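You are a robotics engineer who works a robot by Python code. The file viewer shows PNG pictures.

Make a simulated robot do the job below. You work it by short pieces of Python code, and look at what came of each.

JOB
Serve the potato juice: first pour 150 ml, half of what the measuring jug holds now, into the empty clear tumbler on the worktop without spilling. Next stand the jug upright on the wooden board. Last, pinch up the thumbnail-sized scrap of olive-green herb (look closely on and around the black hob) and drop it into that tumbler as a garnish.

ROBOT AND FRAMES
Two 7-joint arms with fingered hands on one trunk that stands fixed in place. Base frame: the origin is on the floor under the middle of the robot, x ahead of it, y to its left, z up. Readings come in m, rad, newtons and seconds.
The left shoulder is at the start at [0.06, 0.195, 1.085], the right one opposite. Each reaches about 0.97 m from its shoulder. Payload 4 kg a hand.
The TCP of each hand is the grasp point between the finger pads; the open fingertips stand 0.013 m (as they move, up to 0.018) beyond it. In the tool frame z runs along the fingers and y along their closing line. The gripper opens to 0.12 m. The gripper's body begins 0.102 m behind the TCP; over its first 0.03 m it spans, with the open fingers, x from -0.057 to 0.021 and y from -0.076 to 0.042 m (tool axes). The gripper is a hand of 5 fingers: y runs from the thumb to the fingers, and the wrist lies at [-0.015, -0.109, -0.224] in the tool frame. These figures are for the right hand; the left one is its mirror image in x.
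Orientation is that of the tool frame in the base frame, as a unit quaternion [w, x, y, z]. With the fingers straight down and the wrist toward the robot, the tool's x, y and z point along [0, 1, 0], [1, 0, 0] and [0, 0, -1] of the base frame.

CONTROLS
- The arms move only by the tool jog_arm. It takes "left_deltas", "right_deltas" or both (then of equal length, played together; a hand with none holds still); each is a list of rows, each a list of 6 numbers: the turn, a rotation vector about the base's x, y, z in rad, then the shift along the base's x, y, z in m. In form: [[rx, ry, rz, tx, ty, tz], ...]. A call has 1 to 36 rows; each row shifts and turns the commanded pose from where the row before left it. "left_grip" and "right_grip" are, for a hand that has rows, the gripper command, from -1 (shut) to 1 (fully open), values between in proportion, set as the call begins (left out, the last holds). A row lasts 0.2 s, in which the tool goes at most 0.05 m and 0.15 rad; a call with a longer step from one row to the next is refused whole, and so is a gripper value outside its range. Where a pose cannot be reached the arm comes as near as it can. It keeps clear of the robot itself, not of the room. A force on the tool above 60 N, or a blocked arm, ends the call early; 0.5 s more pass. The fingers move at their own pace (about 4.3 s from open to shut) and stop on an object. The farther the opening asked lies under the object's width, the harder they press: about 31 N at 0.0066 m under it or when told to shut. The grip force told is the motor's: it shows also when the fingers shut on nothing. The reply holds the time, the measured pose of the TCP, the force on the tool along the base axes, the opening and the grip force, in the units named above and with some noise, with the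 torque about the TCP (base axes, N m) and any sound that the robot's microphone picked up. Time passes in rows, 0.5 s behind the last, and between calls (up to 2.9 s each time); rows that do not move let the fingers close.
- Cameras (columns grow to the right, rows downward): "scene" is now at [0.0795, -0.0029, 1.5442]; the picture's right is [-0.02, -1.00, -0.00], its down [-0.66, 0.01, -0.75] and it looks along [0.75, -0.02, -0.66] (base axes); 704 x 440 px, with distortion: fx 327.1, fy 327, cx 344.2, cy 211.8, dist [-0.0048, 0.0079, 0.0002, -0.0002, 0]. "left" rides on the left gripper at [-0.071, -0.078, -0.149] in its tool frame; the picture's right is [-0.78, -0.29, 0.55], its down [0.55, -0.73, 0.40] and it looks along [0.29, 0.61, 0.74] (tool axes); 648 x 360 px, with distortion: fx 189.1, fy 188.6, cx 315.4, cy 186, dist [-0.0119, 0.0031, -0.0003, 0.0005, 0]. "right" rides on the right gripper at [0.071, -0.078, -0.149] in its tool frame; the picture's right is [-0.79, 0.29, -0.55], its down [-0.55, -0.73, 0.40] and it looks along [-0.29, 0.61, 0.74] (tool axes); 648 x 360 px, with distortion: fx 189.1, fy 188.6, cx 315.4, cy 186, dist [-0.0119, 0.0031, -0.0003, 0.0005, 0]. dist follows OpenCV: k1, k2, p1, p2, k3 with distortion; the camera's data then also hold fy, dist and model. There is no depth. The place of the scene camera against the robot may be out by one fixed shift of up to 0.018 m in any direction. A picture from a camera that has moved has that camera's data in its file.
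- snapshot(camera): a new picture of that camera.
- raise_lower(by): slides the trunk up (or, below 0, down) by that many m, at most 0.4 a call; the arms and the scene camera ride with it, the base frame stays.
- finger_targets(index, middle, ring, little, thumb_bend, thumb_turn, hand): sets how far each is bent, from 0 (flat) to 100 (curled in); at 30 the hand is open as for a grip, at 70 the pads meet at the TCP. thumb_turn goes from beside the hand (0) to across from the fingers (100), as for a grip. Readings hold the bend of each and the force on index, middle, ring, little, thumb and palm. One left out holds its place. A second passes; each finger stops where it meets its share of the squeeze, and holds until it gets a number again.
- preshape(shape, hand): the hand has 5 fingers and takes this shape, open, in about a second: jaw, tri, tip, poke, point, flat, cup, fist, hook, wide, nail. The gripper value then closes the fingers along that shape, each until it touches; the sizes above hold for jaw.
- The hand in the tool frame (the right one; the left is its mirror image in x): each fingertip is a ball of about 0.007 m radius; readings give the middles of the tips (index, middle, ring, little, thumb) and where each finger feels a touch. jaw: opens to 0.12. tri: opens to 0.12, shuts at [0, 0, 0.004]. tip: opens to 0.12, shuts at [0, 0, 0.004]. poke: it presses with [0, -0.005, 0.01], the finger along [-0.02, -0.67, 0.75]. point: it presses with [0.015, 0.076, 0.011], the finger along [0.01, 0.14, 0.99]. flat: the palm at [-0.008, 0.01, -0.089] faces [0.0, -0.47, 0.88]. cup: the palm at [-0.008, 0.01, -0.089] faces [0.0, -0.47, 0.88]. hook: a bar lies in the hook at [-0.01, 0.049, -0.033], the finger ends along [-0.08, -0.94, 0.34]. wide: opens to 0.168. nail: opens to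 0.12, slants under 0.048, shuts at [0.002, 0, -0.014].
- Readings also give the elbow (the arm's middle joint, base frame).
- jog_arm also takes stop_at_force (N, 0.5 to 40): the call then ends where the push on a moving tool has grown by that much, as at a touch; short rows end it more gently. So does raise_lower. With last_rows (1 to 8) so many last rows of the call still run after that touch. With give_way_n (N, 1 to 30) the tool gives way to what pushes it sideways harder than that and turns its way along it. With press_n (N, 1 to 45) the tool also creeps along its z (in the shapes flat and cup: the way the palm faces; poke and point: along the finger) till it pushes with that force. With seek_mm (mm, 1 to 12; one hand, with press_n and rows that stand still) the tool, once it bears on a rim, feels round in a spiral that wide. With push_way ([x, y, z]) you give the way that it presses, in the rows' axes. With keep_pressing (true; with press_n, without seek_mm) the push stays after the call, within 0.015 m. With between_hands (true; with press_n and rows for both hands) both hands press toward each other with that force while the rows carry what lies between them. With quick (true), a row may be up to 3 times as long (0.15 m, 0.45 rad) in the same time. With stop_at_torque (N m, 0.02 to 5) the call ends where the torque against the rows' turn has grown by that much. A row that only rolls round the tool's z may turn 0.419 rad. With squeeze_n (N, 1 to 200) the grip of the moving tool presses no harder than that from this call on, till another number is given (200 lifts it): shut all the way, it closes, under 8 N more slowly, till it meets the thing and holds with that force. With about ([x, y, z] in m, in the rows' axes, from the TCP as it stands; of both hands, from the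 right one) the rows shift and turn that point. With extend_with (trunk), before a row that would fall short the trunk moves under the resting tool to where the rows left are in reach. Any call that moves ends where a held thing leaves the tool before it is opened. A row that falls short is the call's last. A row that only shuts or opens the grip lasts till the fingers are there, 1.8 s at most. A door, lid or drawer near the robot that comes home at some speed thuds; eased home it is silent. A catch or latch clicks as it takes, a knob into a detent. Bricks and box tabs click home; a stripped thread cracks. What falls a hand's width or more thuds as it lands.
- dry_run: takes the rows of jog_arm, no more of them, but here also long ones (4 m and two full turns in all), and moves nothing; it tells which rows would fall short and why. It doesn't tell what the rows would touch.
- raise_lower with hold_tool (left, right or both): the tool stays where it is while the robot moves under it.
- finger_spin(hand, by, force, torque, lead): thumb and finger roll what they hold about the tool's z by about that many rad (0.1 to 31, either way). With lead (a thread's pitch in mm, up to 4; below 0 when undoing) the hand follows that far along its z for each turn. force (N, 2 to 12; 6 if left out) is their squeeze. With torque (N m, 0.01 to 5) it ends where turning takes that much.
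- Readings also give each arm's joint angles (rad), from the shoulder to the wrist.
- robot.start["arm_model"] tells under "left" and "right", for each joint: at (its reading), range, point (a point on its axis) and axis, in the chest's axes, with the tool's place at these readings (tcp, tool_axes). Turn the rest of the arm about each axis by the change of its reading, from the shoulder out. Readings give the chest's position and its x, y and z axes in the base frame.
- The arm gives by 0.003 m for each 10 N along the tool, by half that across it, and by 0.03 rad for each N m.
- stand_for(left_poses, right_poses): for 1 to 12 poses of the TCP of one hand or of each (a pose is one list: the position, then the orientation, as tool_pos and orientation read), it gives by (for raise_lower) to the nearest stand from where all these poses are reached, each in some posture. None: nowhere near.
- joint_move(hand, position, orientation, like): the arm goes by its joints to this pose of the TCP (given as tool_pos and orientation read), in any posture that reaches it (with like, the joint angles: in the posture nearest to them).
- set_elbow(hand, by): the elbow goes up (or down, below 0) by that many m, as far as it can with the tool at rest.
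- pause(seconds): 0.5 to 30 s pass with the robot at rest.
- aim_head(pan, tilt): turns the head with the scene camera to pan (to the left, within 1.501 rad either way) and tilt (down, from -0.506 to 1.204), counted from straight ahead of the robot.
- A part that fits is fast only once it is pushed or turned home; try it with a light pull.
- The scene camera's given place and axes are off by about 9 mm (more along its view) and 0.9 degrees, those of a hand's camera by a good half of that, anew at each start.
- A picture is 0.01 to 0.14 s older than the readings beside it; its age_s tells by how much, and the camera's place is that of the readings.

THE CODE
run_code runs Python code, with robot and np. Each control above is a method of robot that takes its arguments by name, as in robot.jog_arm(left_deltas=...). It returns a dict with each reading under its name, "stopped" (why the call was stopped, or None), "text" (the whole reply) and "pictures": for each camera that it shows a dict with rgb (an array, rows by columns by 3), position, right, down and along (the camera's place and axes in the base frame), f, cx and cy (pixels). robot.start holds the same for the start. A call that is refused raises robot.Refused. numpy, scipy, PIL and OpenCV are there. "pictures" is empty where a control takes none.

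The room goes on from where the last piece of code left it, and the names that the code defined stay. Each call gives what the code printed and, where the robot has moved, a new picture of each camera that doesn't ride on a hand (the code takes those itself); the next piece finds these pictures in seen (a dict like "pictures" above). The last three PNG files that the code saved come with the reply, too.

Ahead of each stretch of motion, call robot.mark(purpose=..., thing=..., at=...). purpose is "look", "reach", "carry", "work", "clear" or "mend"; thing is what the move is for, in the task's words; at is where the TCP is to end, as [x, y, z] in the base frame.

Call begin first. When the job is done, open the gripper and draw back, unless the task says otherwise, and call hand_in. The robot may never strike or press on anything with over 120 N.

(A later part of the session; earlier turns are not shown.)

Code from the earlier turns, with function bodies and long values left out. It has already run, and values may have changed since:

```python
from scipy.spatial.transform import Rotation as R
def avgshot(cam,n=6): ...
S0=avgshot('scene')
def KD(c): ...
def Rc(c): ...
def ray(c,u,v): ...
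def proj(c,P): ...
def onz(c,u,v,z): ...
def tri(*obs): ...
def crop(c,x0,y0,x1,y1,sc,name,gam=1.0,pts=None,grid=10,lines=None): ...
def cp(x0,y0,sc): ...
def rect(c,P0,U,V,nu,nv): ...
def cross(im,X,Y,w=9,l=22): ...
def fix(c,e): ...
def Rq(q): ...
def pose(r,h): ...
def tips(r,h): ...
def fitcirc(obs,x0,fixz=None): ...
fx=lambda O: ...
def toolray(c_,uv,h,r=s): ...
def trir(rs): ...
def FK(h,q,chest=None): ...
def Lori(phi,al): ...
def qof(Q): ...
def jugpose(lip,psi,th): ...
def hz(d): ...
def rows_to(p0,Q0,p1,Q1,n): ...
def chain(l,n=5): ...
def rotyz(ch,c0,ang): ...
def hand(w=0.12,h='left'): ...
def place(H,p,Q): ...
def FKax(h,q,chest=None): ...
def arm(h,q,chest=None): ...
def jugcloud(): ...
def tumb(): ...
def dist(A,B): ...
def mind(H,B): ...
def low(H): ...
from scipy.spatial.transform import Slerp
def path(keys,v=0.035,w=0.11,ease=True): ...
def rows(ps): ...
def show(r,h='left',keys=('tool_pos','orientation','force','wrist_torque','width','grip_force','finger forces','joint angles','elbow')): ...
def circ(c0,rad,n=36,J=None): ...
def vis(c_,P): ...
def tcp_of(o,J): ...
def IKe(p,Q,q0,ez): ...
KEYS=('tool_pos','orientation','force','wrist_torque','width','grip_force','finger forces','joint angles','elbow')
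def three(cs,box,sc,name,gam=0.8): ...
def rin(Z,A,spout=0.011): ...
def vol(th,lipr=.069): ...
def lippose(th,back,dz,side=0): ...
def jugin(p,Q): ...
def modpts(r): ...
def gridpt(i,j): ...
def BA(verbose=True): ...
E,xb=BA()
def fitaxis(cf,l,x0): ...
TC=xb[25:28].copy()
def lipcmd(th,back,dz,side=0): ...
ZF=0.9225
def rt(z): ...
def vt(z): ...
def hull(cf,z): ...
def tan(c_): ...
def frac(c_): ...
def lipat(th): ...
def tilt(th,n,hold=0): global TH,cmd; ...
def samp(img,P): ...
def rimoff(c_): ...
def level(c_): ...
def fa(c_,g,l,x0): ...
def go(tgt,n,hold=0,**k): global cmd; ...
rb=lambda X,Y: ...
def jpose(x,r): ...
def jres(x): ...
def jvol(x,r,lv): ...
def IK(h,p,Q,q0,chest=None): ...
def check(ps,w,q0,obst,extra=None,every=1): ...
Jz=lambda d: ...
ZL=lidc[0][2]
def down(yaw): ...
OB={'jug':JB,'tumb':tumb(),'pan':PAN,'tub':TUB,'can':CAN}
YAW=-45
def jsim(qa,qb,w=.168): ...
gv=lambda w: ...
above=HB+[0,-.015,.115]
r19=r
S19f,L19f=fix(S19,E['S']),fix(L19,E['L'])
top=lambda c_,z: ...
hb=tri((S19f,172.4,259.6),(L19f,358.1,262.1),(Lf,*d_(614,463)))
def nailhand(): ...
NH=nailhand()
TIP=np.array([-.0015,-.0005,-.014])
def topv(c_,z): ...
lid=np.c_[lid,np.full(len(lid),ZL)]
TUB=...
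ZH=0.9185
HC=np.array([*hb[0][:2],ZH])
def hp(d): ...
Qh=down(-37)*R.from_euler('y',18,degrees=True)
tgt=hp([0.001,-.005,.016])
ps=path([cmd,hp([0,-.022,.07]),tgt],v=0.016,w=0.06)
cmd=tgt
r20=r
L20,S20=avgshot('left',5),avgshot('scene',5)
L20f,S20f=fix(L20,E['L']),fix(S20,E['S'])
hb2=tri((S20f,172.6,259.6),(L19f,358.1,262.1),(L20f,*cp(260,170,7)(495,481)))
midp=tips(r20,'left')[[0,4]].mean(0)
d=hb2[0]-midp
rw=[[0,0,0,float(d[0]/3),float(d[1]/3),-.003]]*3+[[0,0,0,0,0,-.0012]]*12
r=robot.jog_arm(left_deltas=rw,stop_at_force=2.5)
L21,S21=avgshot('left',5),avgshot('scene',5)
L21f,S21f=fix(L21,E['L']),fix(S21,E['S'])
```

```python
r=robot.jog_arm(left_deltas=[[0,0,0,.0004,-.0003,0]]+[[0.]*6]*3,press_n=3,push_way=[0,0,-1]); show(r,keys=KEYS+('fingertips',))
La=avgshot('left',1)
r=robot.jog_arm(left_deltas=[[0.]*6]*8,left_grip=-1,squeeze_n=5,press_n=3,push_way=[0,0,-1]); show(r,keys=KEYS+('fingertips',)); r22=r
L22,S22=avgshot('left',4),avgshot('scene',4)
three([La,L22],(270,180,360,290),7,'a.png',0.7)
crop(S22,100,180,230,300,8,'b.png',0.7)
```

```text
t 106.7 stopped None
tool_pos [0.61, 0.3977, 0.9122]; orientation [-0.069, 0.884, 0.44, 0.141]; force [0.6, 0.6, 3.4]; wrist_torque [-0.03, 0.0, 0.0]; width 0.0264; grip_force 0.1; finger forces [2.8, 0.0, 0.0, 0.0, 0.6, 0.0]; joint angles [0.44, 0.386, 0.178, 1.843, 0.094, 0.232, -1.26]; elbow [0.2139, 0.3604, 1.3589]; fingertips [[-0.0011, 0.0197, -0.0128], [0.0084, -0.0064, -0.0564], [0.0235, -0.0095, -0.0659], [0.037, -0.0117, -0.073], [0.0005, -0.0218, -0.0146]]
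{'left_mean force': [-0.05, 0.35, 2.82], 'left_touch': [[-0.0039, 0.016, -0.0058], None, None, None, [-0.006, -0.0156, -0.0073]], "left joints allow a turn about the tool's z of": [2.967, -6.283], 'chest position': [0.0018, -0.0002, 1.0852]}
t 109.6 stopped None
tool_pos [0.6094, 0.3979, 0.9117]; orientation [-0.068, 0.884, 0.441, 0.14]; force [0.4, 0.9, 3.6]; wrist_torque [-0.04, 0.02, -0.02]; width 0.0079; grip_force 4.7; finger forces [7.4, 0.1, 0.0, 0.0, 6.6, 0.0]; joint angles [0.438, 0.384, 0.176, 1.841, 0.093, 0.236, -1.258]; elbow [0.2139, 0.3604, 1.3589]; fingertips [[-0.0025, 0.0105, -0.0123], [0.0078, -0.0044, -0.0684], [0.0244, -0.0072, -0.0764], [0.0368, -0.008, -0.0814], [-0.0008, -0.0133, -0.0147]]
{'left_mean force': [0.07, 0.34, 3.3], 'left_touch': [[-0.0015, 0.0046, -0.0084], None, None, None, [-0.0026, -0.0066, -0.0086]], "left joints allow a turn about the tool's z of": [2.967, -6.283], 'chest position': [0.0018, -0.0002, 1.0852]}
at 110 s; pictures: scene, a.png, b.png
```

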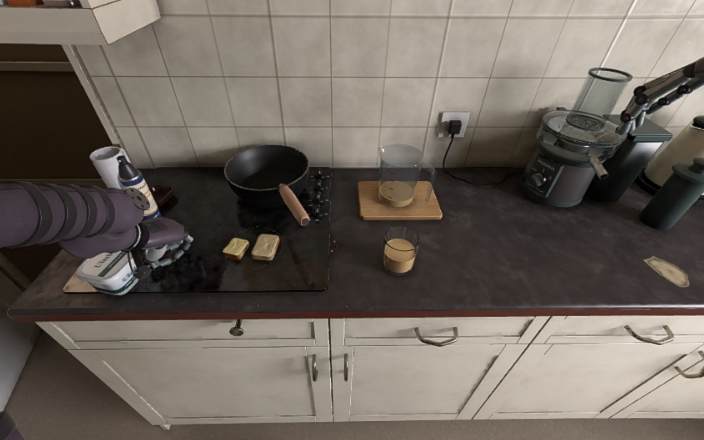

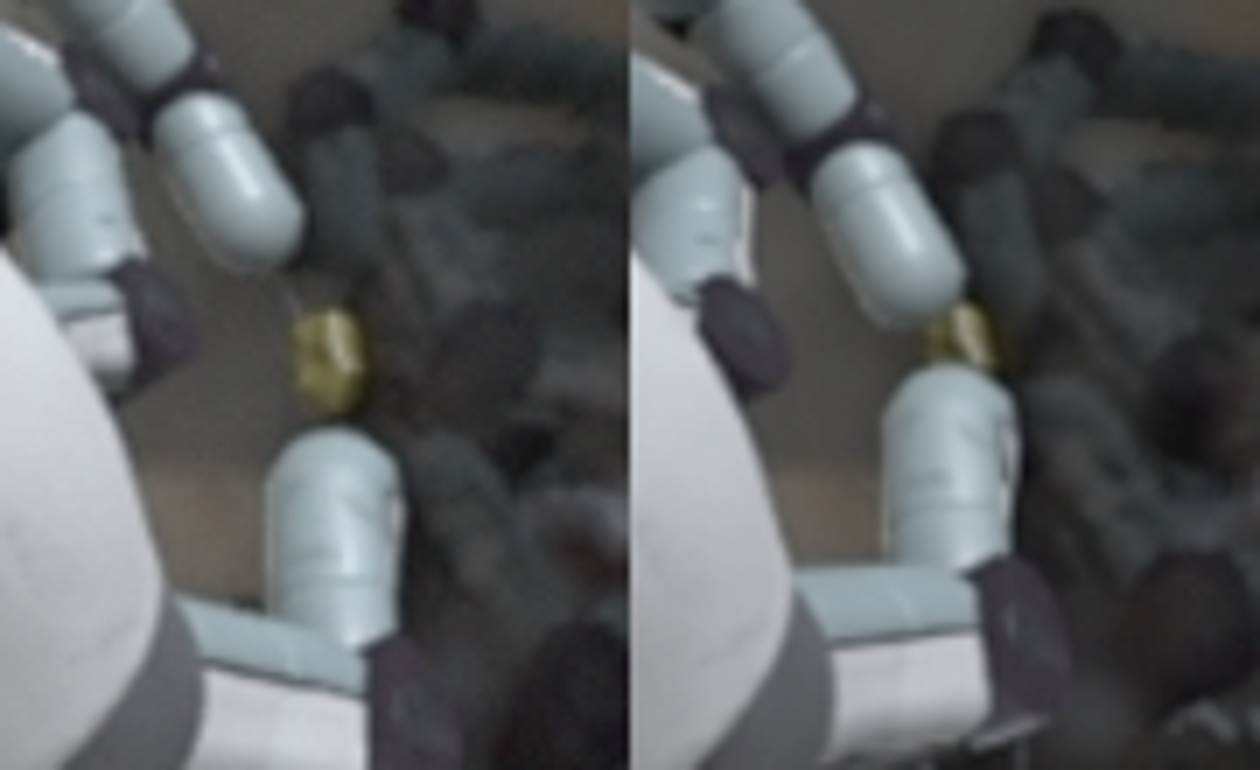

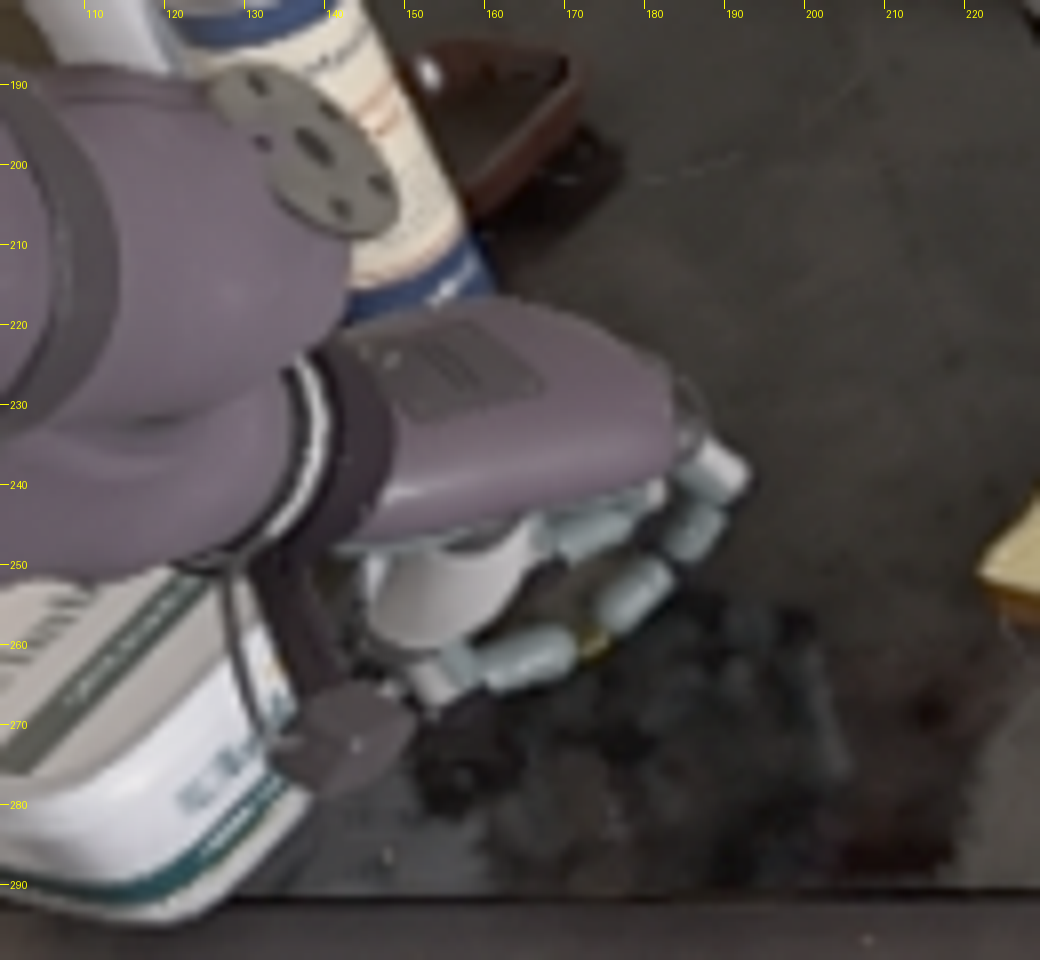

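```python
robot.mark(purpose='carry',thing='scrap of olive-green herb',at=list(map(float,TC+[0,0,.012])))
r=robot.jog_arm(left_deltas=[[0,0,0,0,0,.004],[0,0,0,0,-.001,.008],[0,0,0,0,-.002,.008],[0,0,0,0,-.004,.008],[0,0,0,0,-.005,.008]]); show(r,keys=KEYS+('fingertips',)); r23=r
L23,S23=avgshot('left',3),avgshot('scene',2)
three([L22,L23],(270,180,360,290),7,'a.png',0.7)
crop(S23,100,180,230,300,8,'b.png',0.7)
pc,Qc=pose(r,'left')
Qd=down(-40); HT=np.array([-.002,-.001,-.008])
pd=TC+[0,0,.022]-Qd.apply(HT)
psC=path([(pc,Qc),(np.array([.595,.345,1.04]),Slerp([0,1],R.concatenate([Qc,Qd]))(.6)),(np.array([.56,.20,1.11]),Qd),(np.array([.555,0.03,1.115]),Qd),(pd+[-.008,.03,.06],Qd),(pd,Qd)],v=0.024,w=0.06)
q=np.array(r['left_joint angles']); print(len(psC))
for i,(p,Q) in enumerate(psC):
    q,e=IK('left',p,Q,q); H={**place(NH,p,Q),**arm('left',q)}
    if i%3==0 or i==len(psC)-1: print(i,p.round(3),' '.join(f"{k}={mind(H,B)}" for k,B in OB.items()),q.round(1),round(e,1))
```

```text
t 111.2 stopped None
tool_pos [0.6103, 0.3854, 0.9467]; orientation [-0.069, 0.884, 0.441, 0.14]; force [-0.2, -0.7, -1.1]; wrist_torque [0.0, 0.02, 0.01]; width 0.0072; grip_force 3.2; finger forces [4.7, 0.0, 0.0, 0.0, 3.5, 0.0]; joint angles [0.346, 0.319, 0.122, 1.854, 0.054, 0.283, -1.168]; elbow [0.2005, 0.3463, 1.374]; fingertips [[-0.003, 0.0101, -0.0142], [0.0078, -0.0071, -0.0637], [0.0238, -0.0093, -0.0728], [0.0365, -0.0083, -0.0788], [-0.0026, -0.0132, -0.0141]]
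{'left_touch': [[-0.0025, 0.0049, -0.0093], None, None, None, [-0.0034, -0.0083, -0.0091]], "left joints allow a turn about the tool's z of": [2.967, -4.189], 'chest position': [0.002, -0.0002, 1.0852]}
31
0 [0.61  0.385 0.947] jug=index:483 tumb=index:429 pan=index:137 tub=thumb:15 can=little:131 [ 0.3  0.3  0.1  1.9  0.   0.3 -1.2] 0.0
3 [0.604 0.371 0.997] jug=index:469 tumb=index:424 pan=index:131 tub=thumb:41 can=little:141 [ 0.3  0.3  0.1  1.8  0.1  0.5 -1.1] 0.0
6 [0.592 0.336 1.049] jug=index:444 tumb=index:401 pan=index:142 tub=thumb:102 can=little:175 [ 0.3  0.2  0.2  1.7  0.1  0.7 -1. ] 0.0
9 [0.574 0.277 1.088] jug=index:405 tumb=index:357 pan=index:156 tub=thumb:171 can=little:238 [ 0.2  0.1  0.2  1.8  0.   0.7 -0.8] 0.0
12 [0.561 0.208 1.109] jug=index:359 tumb=index:304 pan=index:123 tub=thumb:238 can=little:305 [ 0.1  0.1  0.2  1.8 -0.   0.8 -0.6] 0.0
15 [0.557 0.139 1.113] jug=index:310 tumb=index:247 pan=index:87 tub=thumb:296 can=little:367 [-0.   0.1  0.3  1.9 -0.1  0.7 -0.4] 0.0
18 [0.555 0.067 1.115] jug=index:264 tumb=index:191 pan=index:80 tub=thumb:359 can=little:432 [-0.2  0.2  0.3  1.9 -0.3  0.6 -0.1] 0.0
21 [ 0.558 -0.003  1.113] jug=index:224 tumb=index:145 pan=thumb:109 tub=thumb:421 can=little:495 [-0.3  0.3  0.3  1.9 -0.5  0.6  0.1] 0.0
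24 [ 0.577 -0.076  1.096] jug=index:176 tumb=index:101 pan=thumb:130 tub=upper:449 can=wrist:550 [-0.4  0.4  0.3  1.8 -0.6  0.6  0.3] 0.0
27 [ 0.592 -0.125  1.064] jug=index:144 tumb=thumb:69 pan=thumb:154 tub=upper:445 can=fore:575 [-0.5  0.6  0.2  1.7 -0.7  0.5  0.4] 0.0
30 [ 0.597 -0.145  1.016] jug=index:132 tumb=thumb:23 pan=wrist:163 tub=upper:444 can=fore:574 [-0.6  0.6  0.1  1.7 -0.7  0.4  0.5] 0.0
at 111 s; pictures: scene, a.png, b.png
```

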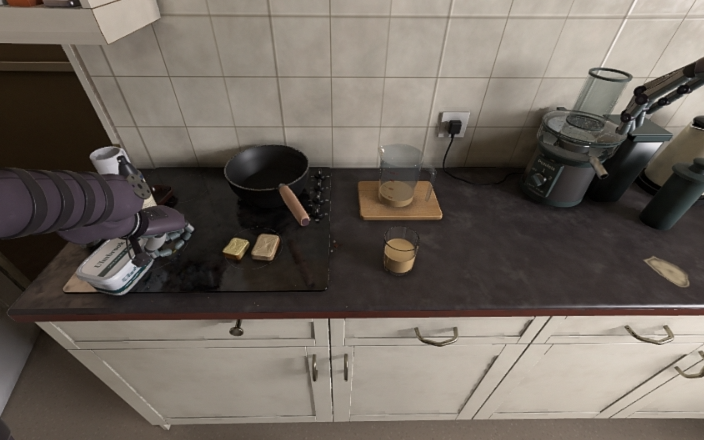

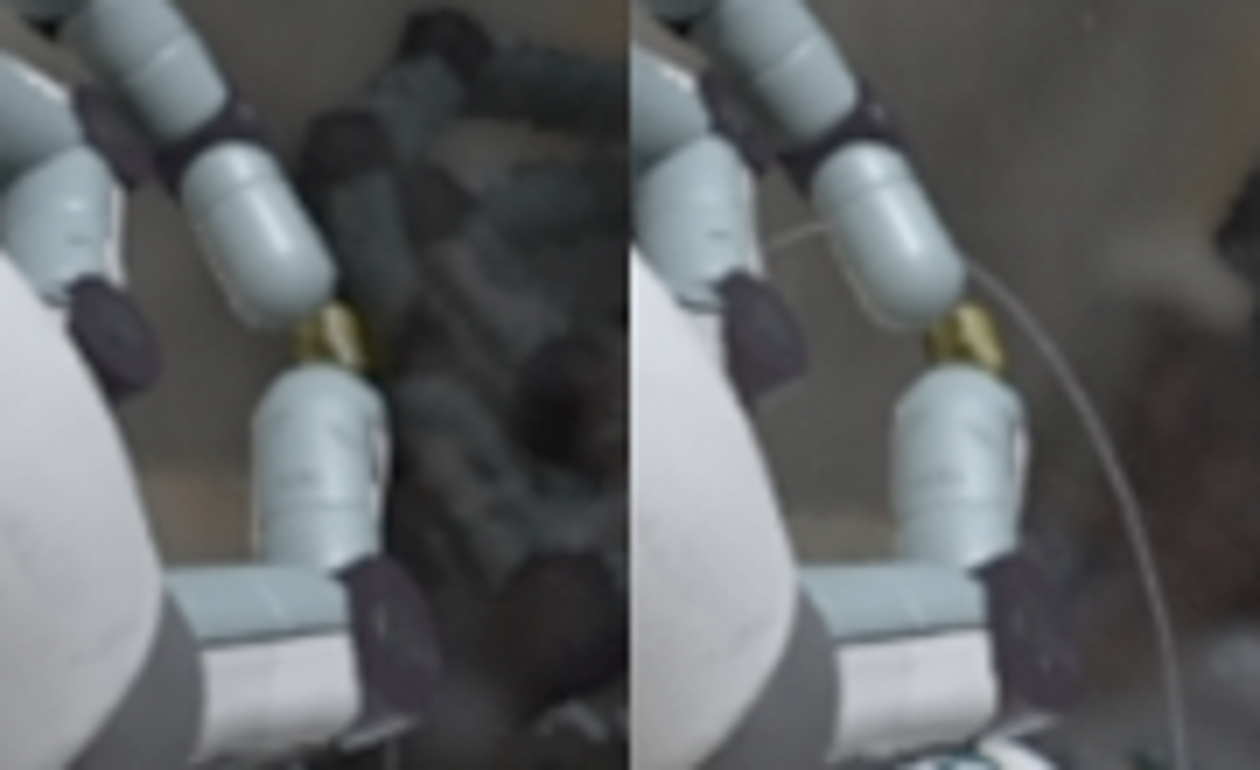

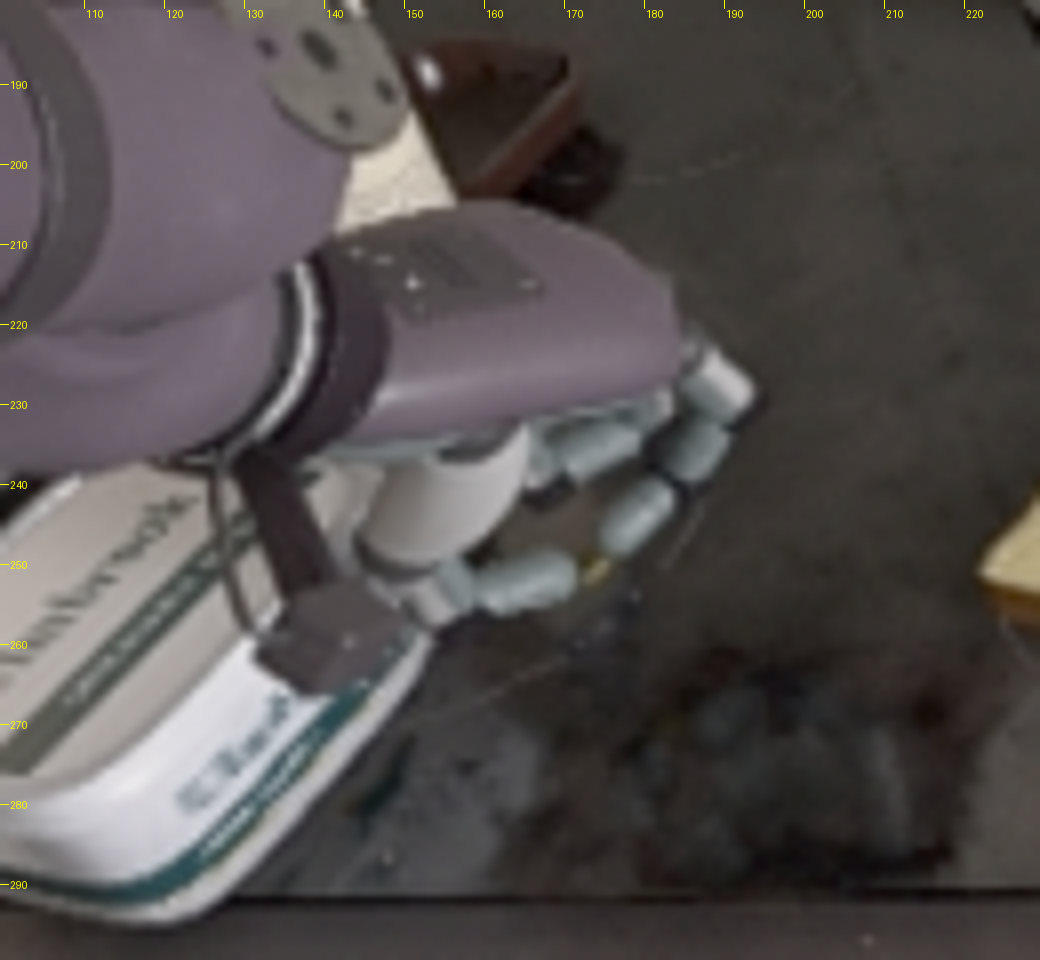

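```python
pd=TC+[0,0,.018]-Qd.apply(HT)
psC=path([(pc,Qc),(np.array([.595,.345,1.04]),Slerp([0,1],R.concatenate([Qc,Qd]))(.6)),(np.array([.57,.20,1.10]),Qd),(np.array([.565,0.03,1.105]),Qd),(pd+[-.006,.03,.055],Qd),(pd,Qd)],v=0.025,w=0.06)
print(robot.dry_run(left_deltas=rows(psC))['text'][:60])
robot.mark(purpose='carry',thing='scrap of olive-green herb',at=list(map(float,pd)))
r=robot.jog_arm(left_deltas=rows(psC)); show(r,keys=KEYS+('fingertips',)); r24=r
p,Q=pose(r,'left'); hw=p+Q.apply(HT); print(hw-TC)
L24,S24,R24=avgshot('left',2),avgshot('scene',2),avgshot('right',2)
mp=np.vstack([circ(TC,.0387,24),[hw[0],hw[1],TC[2]],[hw[0],hw[1],.964]])
crop(L24,240,150,420,320,6,'a.png',0.7,proj(fix(L24,E['L']),mp))
crop(R24,140,60,260,170,8,'b.png',0.7,proj(fix(R24,E['R']),mp))
```

```text
every row is in reach
left fingertips at the last pose, as n
t 118.0 stopped None
tool_pos [0.5968, -0.1434, 1.0148]; orientation [-0.001, 0.907, 0.421, -0.002]; force [-0.7, 0.0, 0.2]; wrist_torque [0.02, 0.04, -0.01]; width 0.0068; grip_force 3.2; finger forces [3.6, 0.1, 0.0, 0.0, 3.1, 0.0]; joint angles [-0.597, 0.649, 0.079, 1.724, -0.684, 0.408, 0.447]; elbow [0.2593, 0.1534, 1.3723]; fingertips [[-0.002, 0.0096, -0.0128], [0.0078, -0.0071, -0.0637], [0.0238, -0.0093, -0.0728], [0.0365, -0.0083, -0.0788], [-0.0026, -0.0132, -0.0141]]
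{'left_touch': [[-0.0016, 0.0037, -0.009], None, None, None, [-0.0044, -0.0083, -0.0072]], "left joints allow a turn about the tool's z of": [1.92, -2.269], 'chest position': [0.0027, -0.0009, 1.0857]}
[-0.0007  0.0015  0.0205]
at 118 s; pictures: scene, a.png, b.png
```

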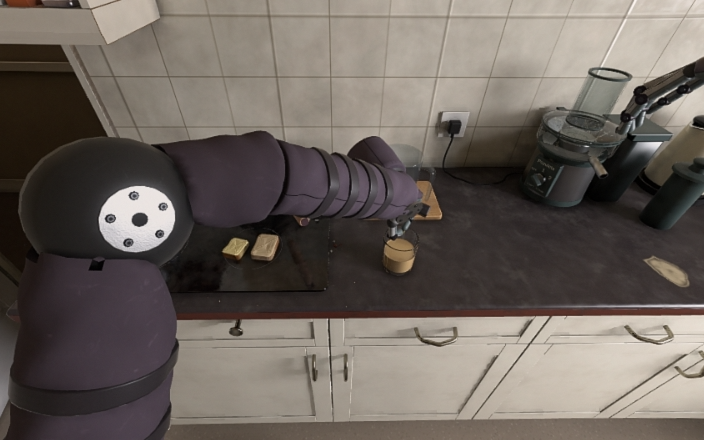

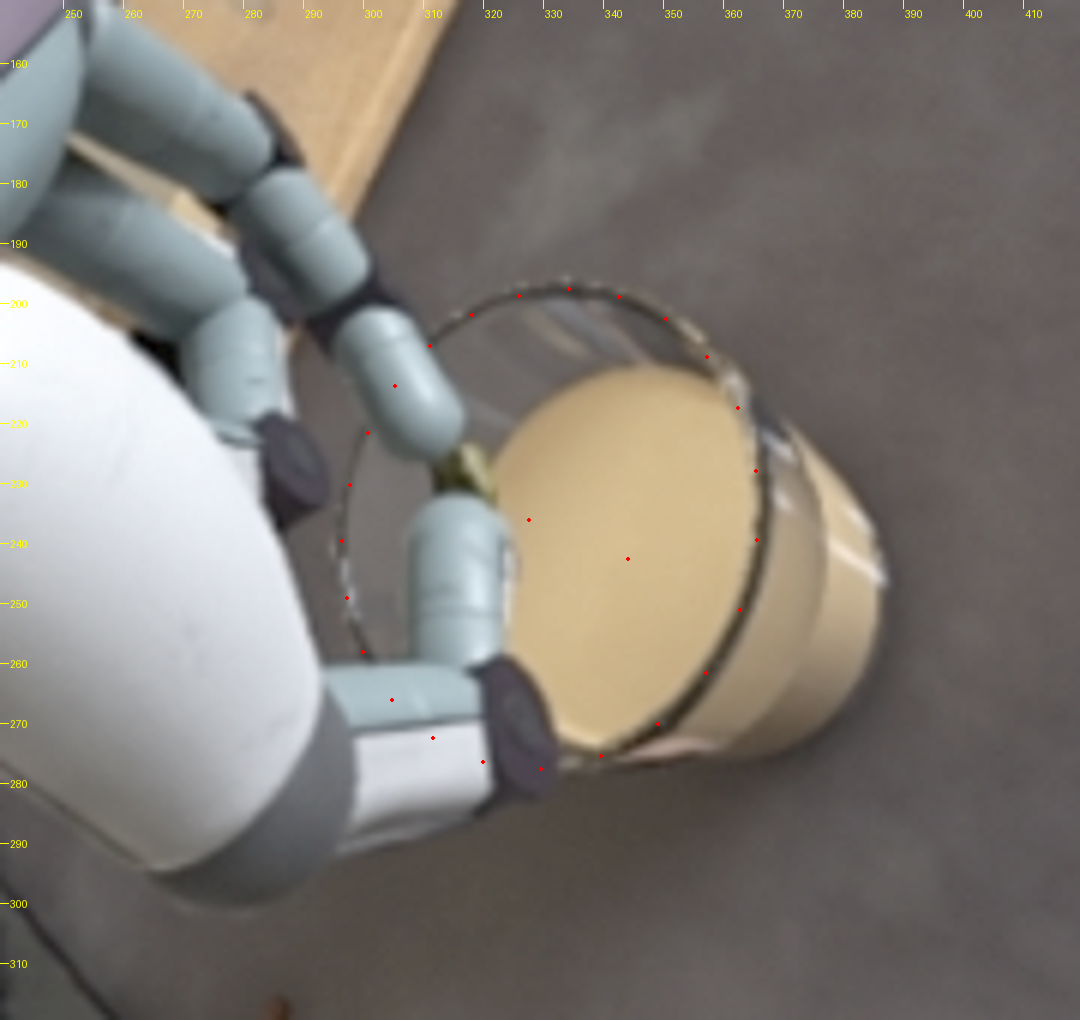

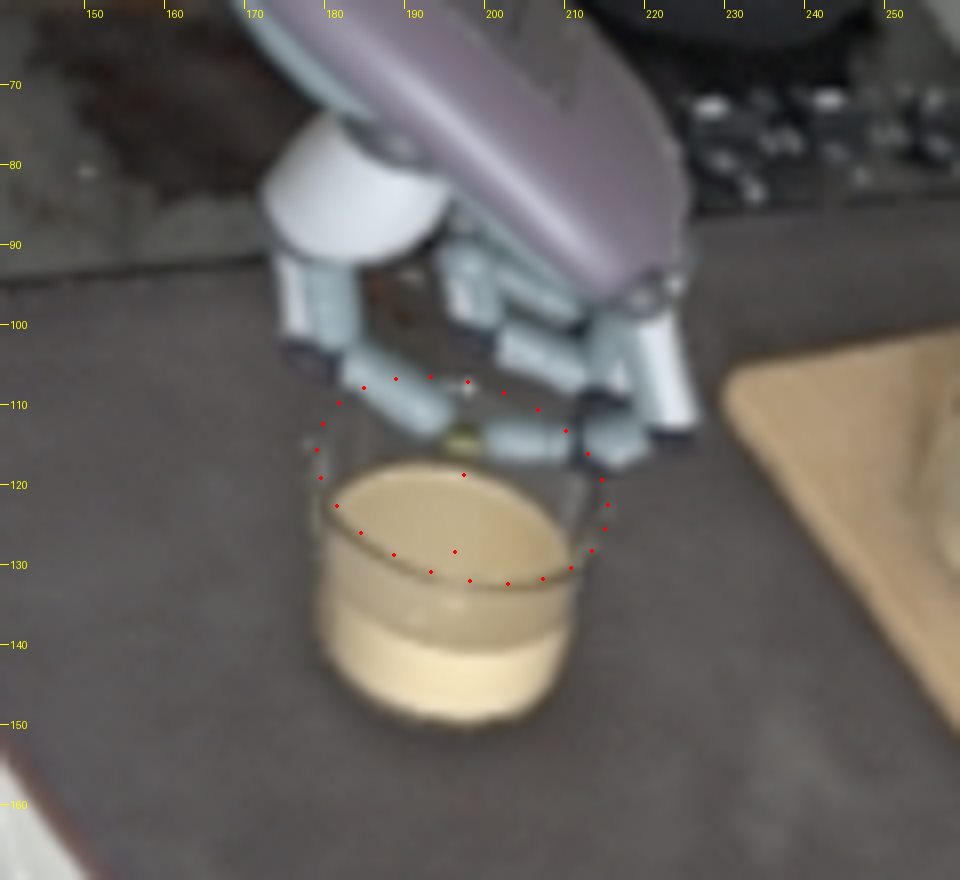

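```python
robot.mark(purpose='clear',thing='scrap of olive-green herb',at=[0.50,0.06,1.2])
r=robot.jog_arm(left_deltas=[[0.]*6]*3,left_grip=gv(0.036)); show(r,keys=KEYS); r25=r
La=avgshot('left',1); L25,R25=avgshot('left',2),avgshot('right',2)
three([La,L25],(270,170,400,300),5,'a.png',0.8)
crop(R25,140,60,260,170,8,'b.png',0.7)
```

```text
t 119.6 stopped None
tool_pos [0.5989, -0.1427, 1.012]; orientation [-0.001, 0.907, 0.421, -0.002]; force [-0.5, -0.9, 0.6]; wrist_torque [0.01, -0.01, 0.01]; width 0.0363; grip_force 0.0; finger forces [0.0, 0.1, 0.0, 0.0, 0.0, 0.0]; joint angles [-0.597, 0.649, 0.079, 1.724, -0.686, 0.408, 0.449]; elbow [0.2593, 0.1534, 1.3723]
{'left_mean force': [0.07, -0.05, 0.14], "left joints allow a turn about the tool's z of": [1.92, -2.269], 'chest position': [0.0027, -0.0009, 1.0857]}
at 120 s; pictures: scene, a.png, b.png
```

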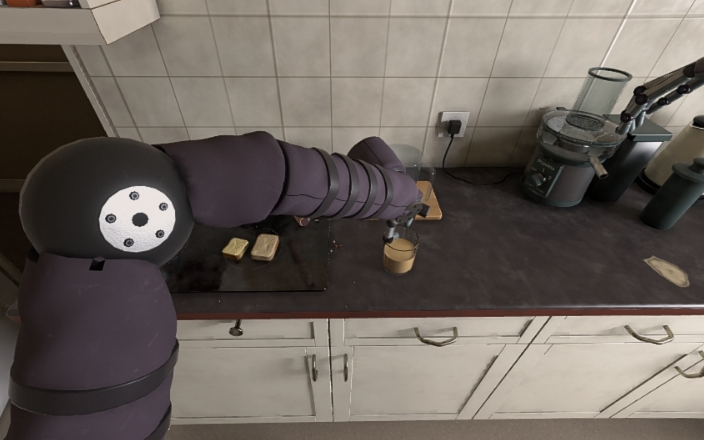

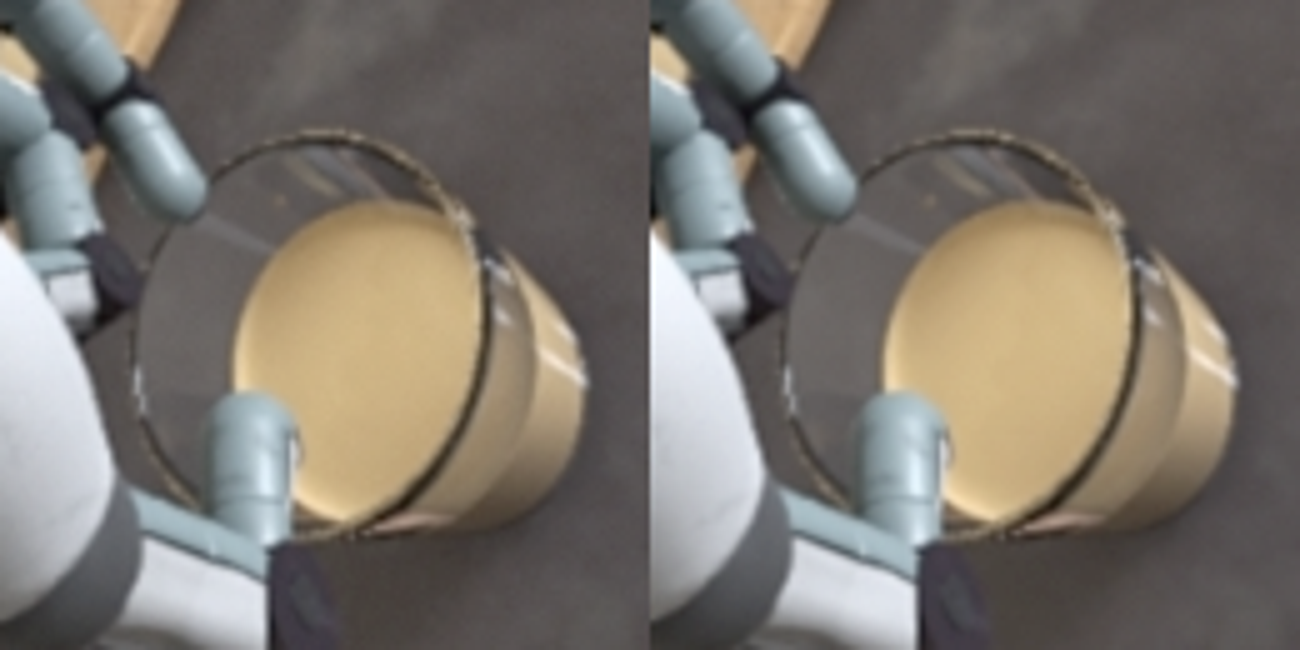

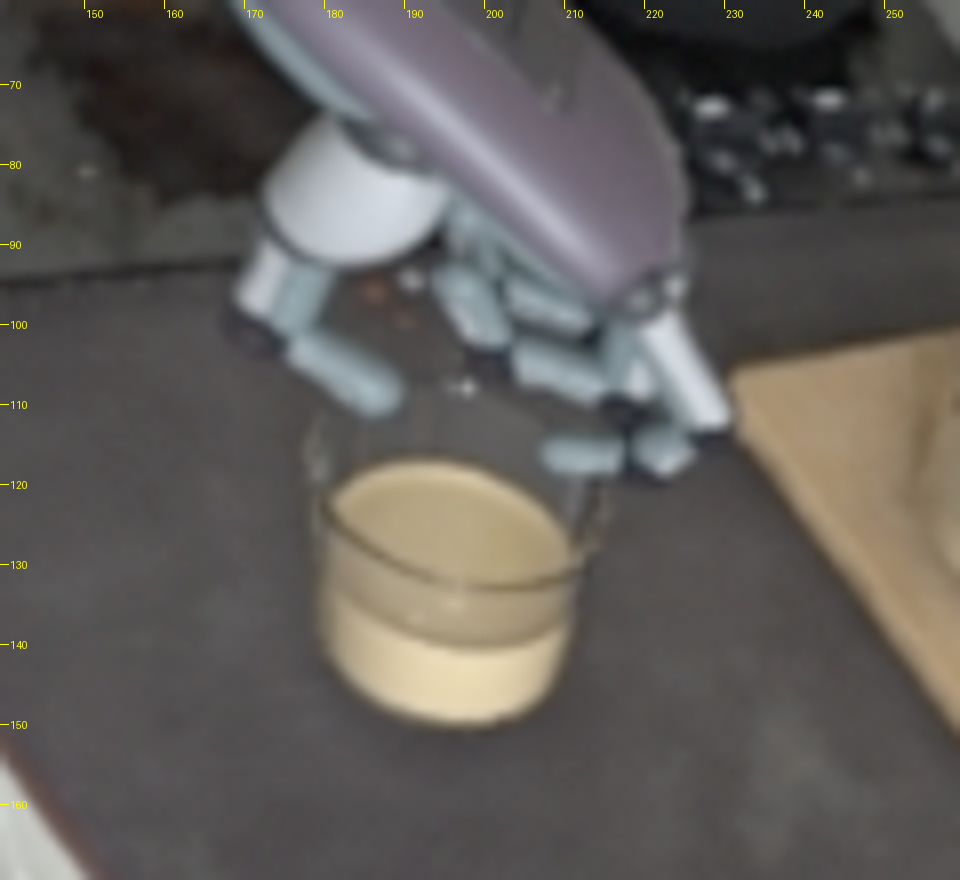

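```python
pc,Qc=pose(r25,'left'); end=np.array([0.56,0.06,1.21])
ps=path([(pc,Qc),(pc+[-.005,.02,.07],Qc),(end,down(-25))],v=0.03)
robot.mark(purpose='clear',thing='tumbler',at=list(map(float,end)))
r=robot.jog_arm(left_deltas=rows(ps)+[[0.]*6]*2,left_grip=1,squeeze_n=200); show(r,keys=KEYS)
S26,L26,R26=avgshot('scene',6),avgshot('left',6),avgshot('right',4)
three([S0,S26],(320,130,470,320),5,'a.png',0.7)
three([S0,S26],(55,135,335,310),3,'b.png',0.7)
crop(L26,0,0,648,360,2,'c.png',0.7,grid=0)
print(level(S26),level(L26))
```

```text
t 122.6 stopped None
tool_pos [0.559, 0.0611, 1.2109]; orientation [0.003, 0.844, 0.537, 0.001]; force [0.2, 0.4, -1.0]; wrist_torque [-0.02, 0.03, -0.03]; width 0.1199; grip_force 0.0; finger forces [0.0, 0.0, 0.0, 0.0, 0.0, 0.0]; joint angles [-0.449, 0.133, 0.131, 1.738, -0.476, 0.838, 0.274]; elbow [0.1321, 0.2775, 1.4252]
{'left_mean force': [-0.18, 0.03, -0.53], "left joints allow a turn about the tool's z of": [1.92, -2.269], 'chest position': [0.0024, -0.0004, 1.0857]}
(np.float64(0.957), np.float64(118.6), array([-2.25,  3.75])) (np.float64(0.9675), np.float64(158.4), array([-1.,  1.]))
at 123 s; pictures: scene, a.png, b.png, c.png
```

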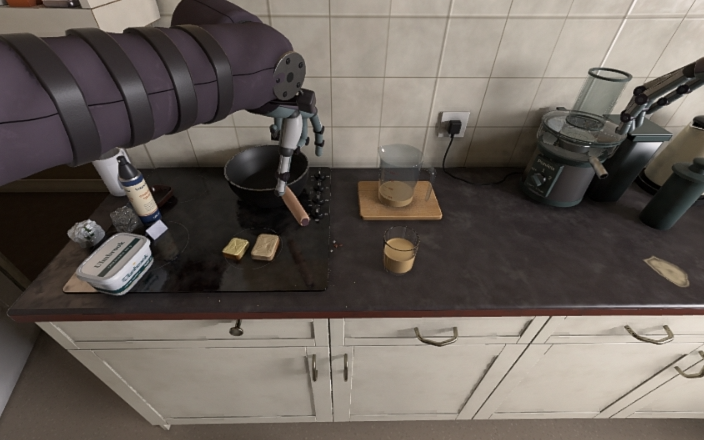

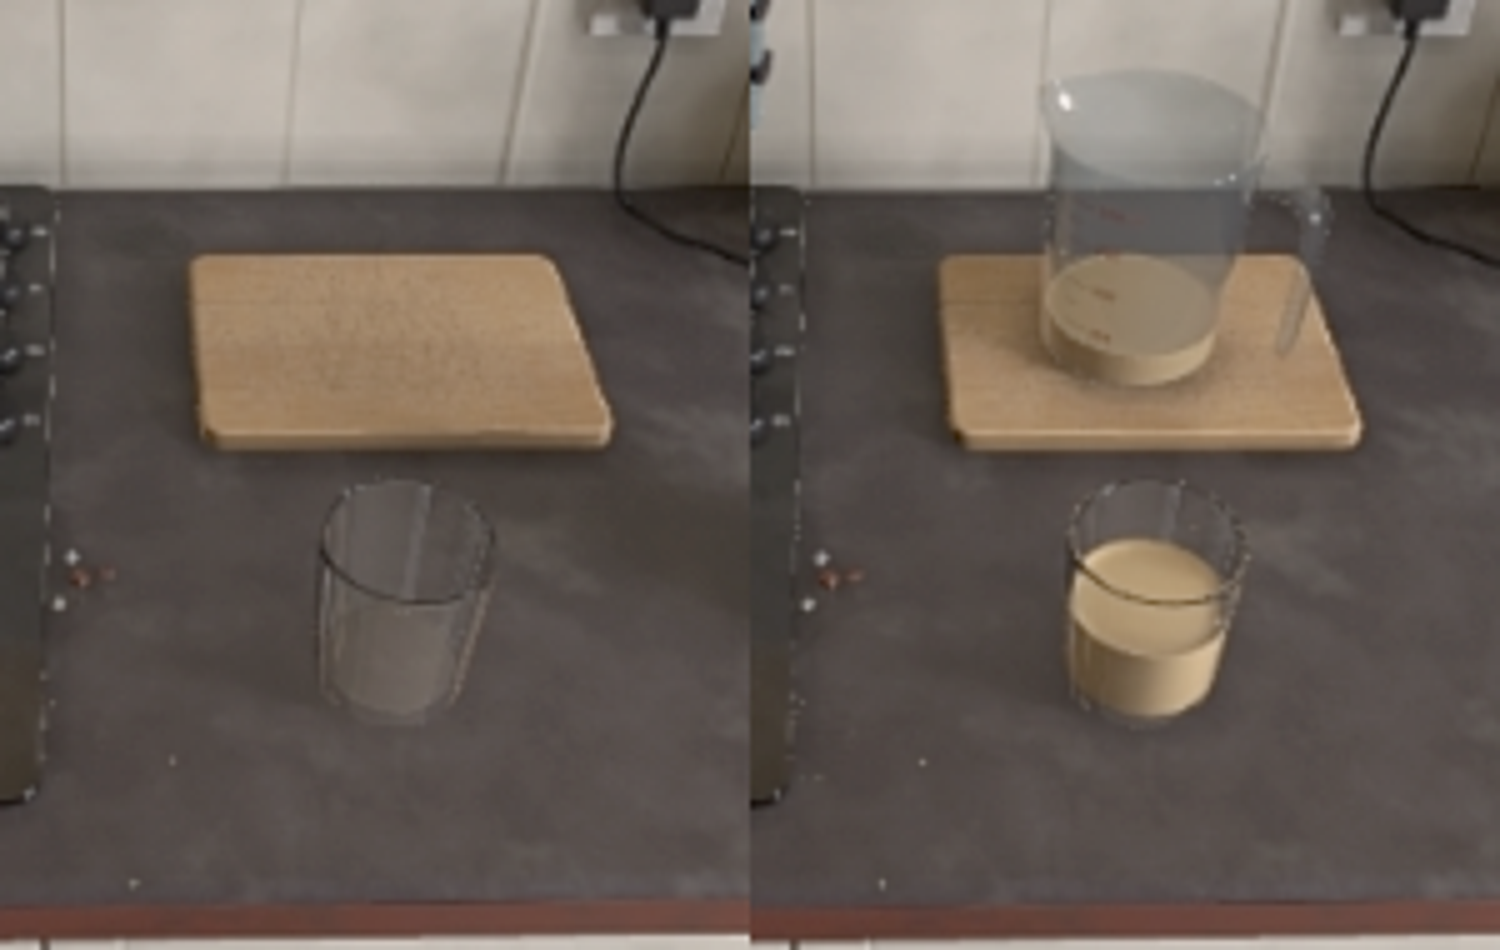

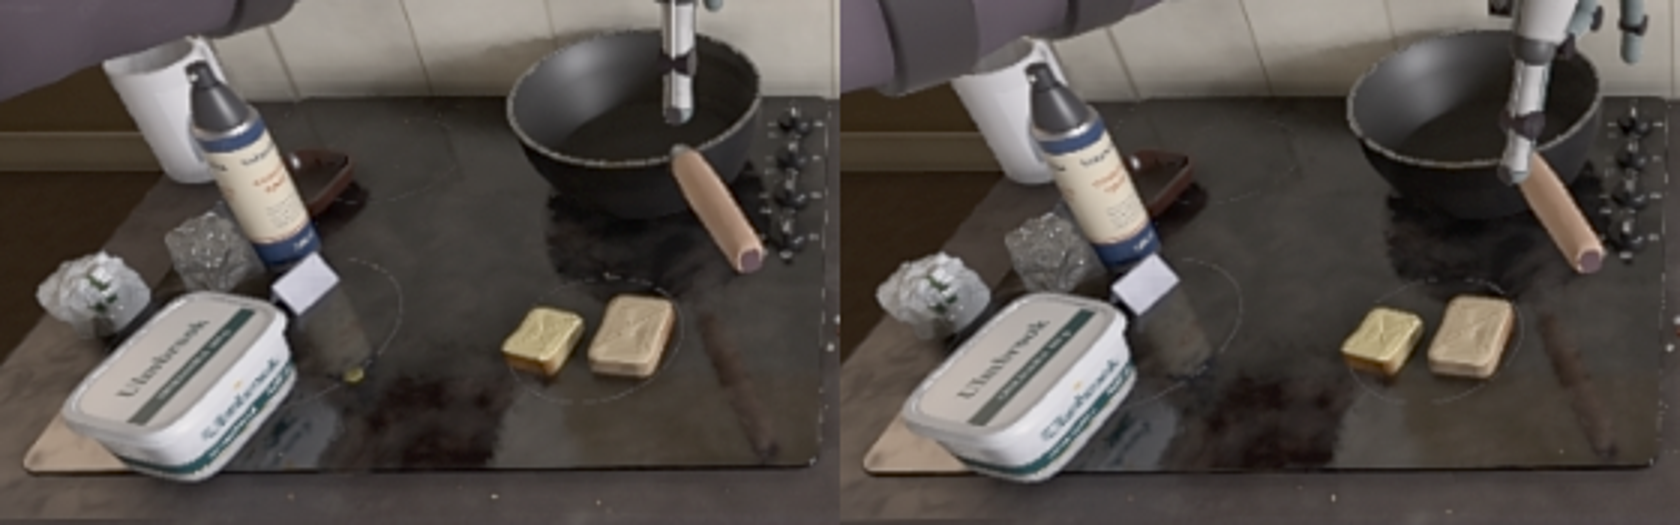

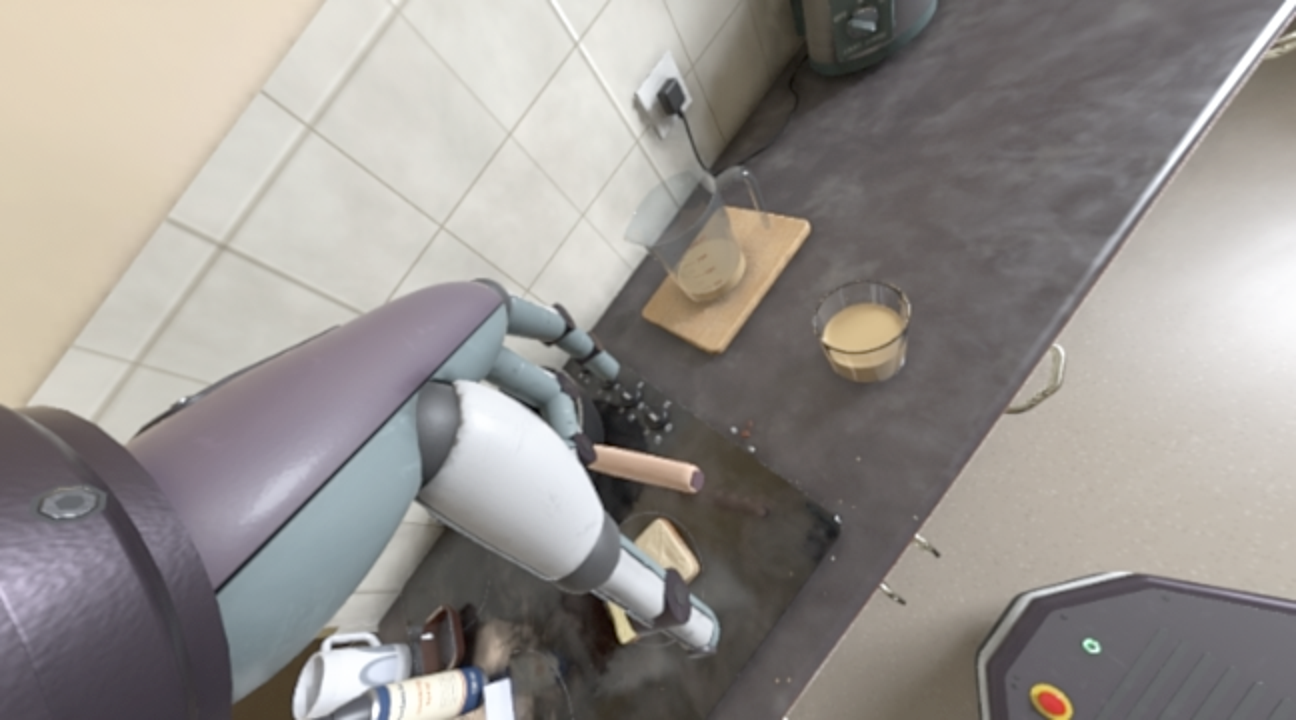

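```python
S26f=fix(S26,E['S']); u5=lambda X,Y:cp(320,130,5)(X-750,Y)
ts=[u5(*p) for p in[(1071,597),(1090,558),(1142,540),(1200,560),(1226,603),(1210,640),(1158,656),(1100,640)]]
(z,rad),e=fitaxis(S26f,ts,[.964,.036]); print('tumbler',z,rad,e,np.pi*(z-ZF)/3*(.0326**2+.0326*.036+.036**2)*1e6)
```

```text
tumbler 0.965238781202696 0.03590835529164168 0.0005726786294326561 158.09411700352348
at 123 s; pictures: none, as the robot has not moved
```

Request:
hand_in()

```text
Handed in.
```

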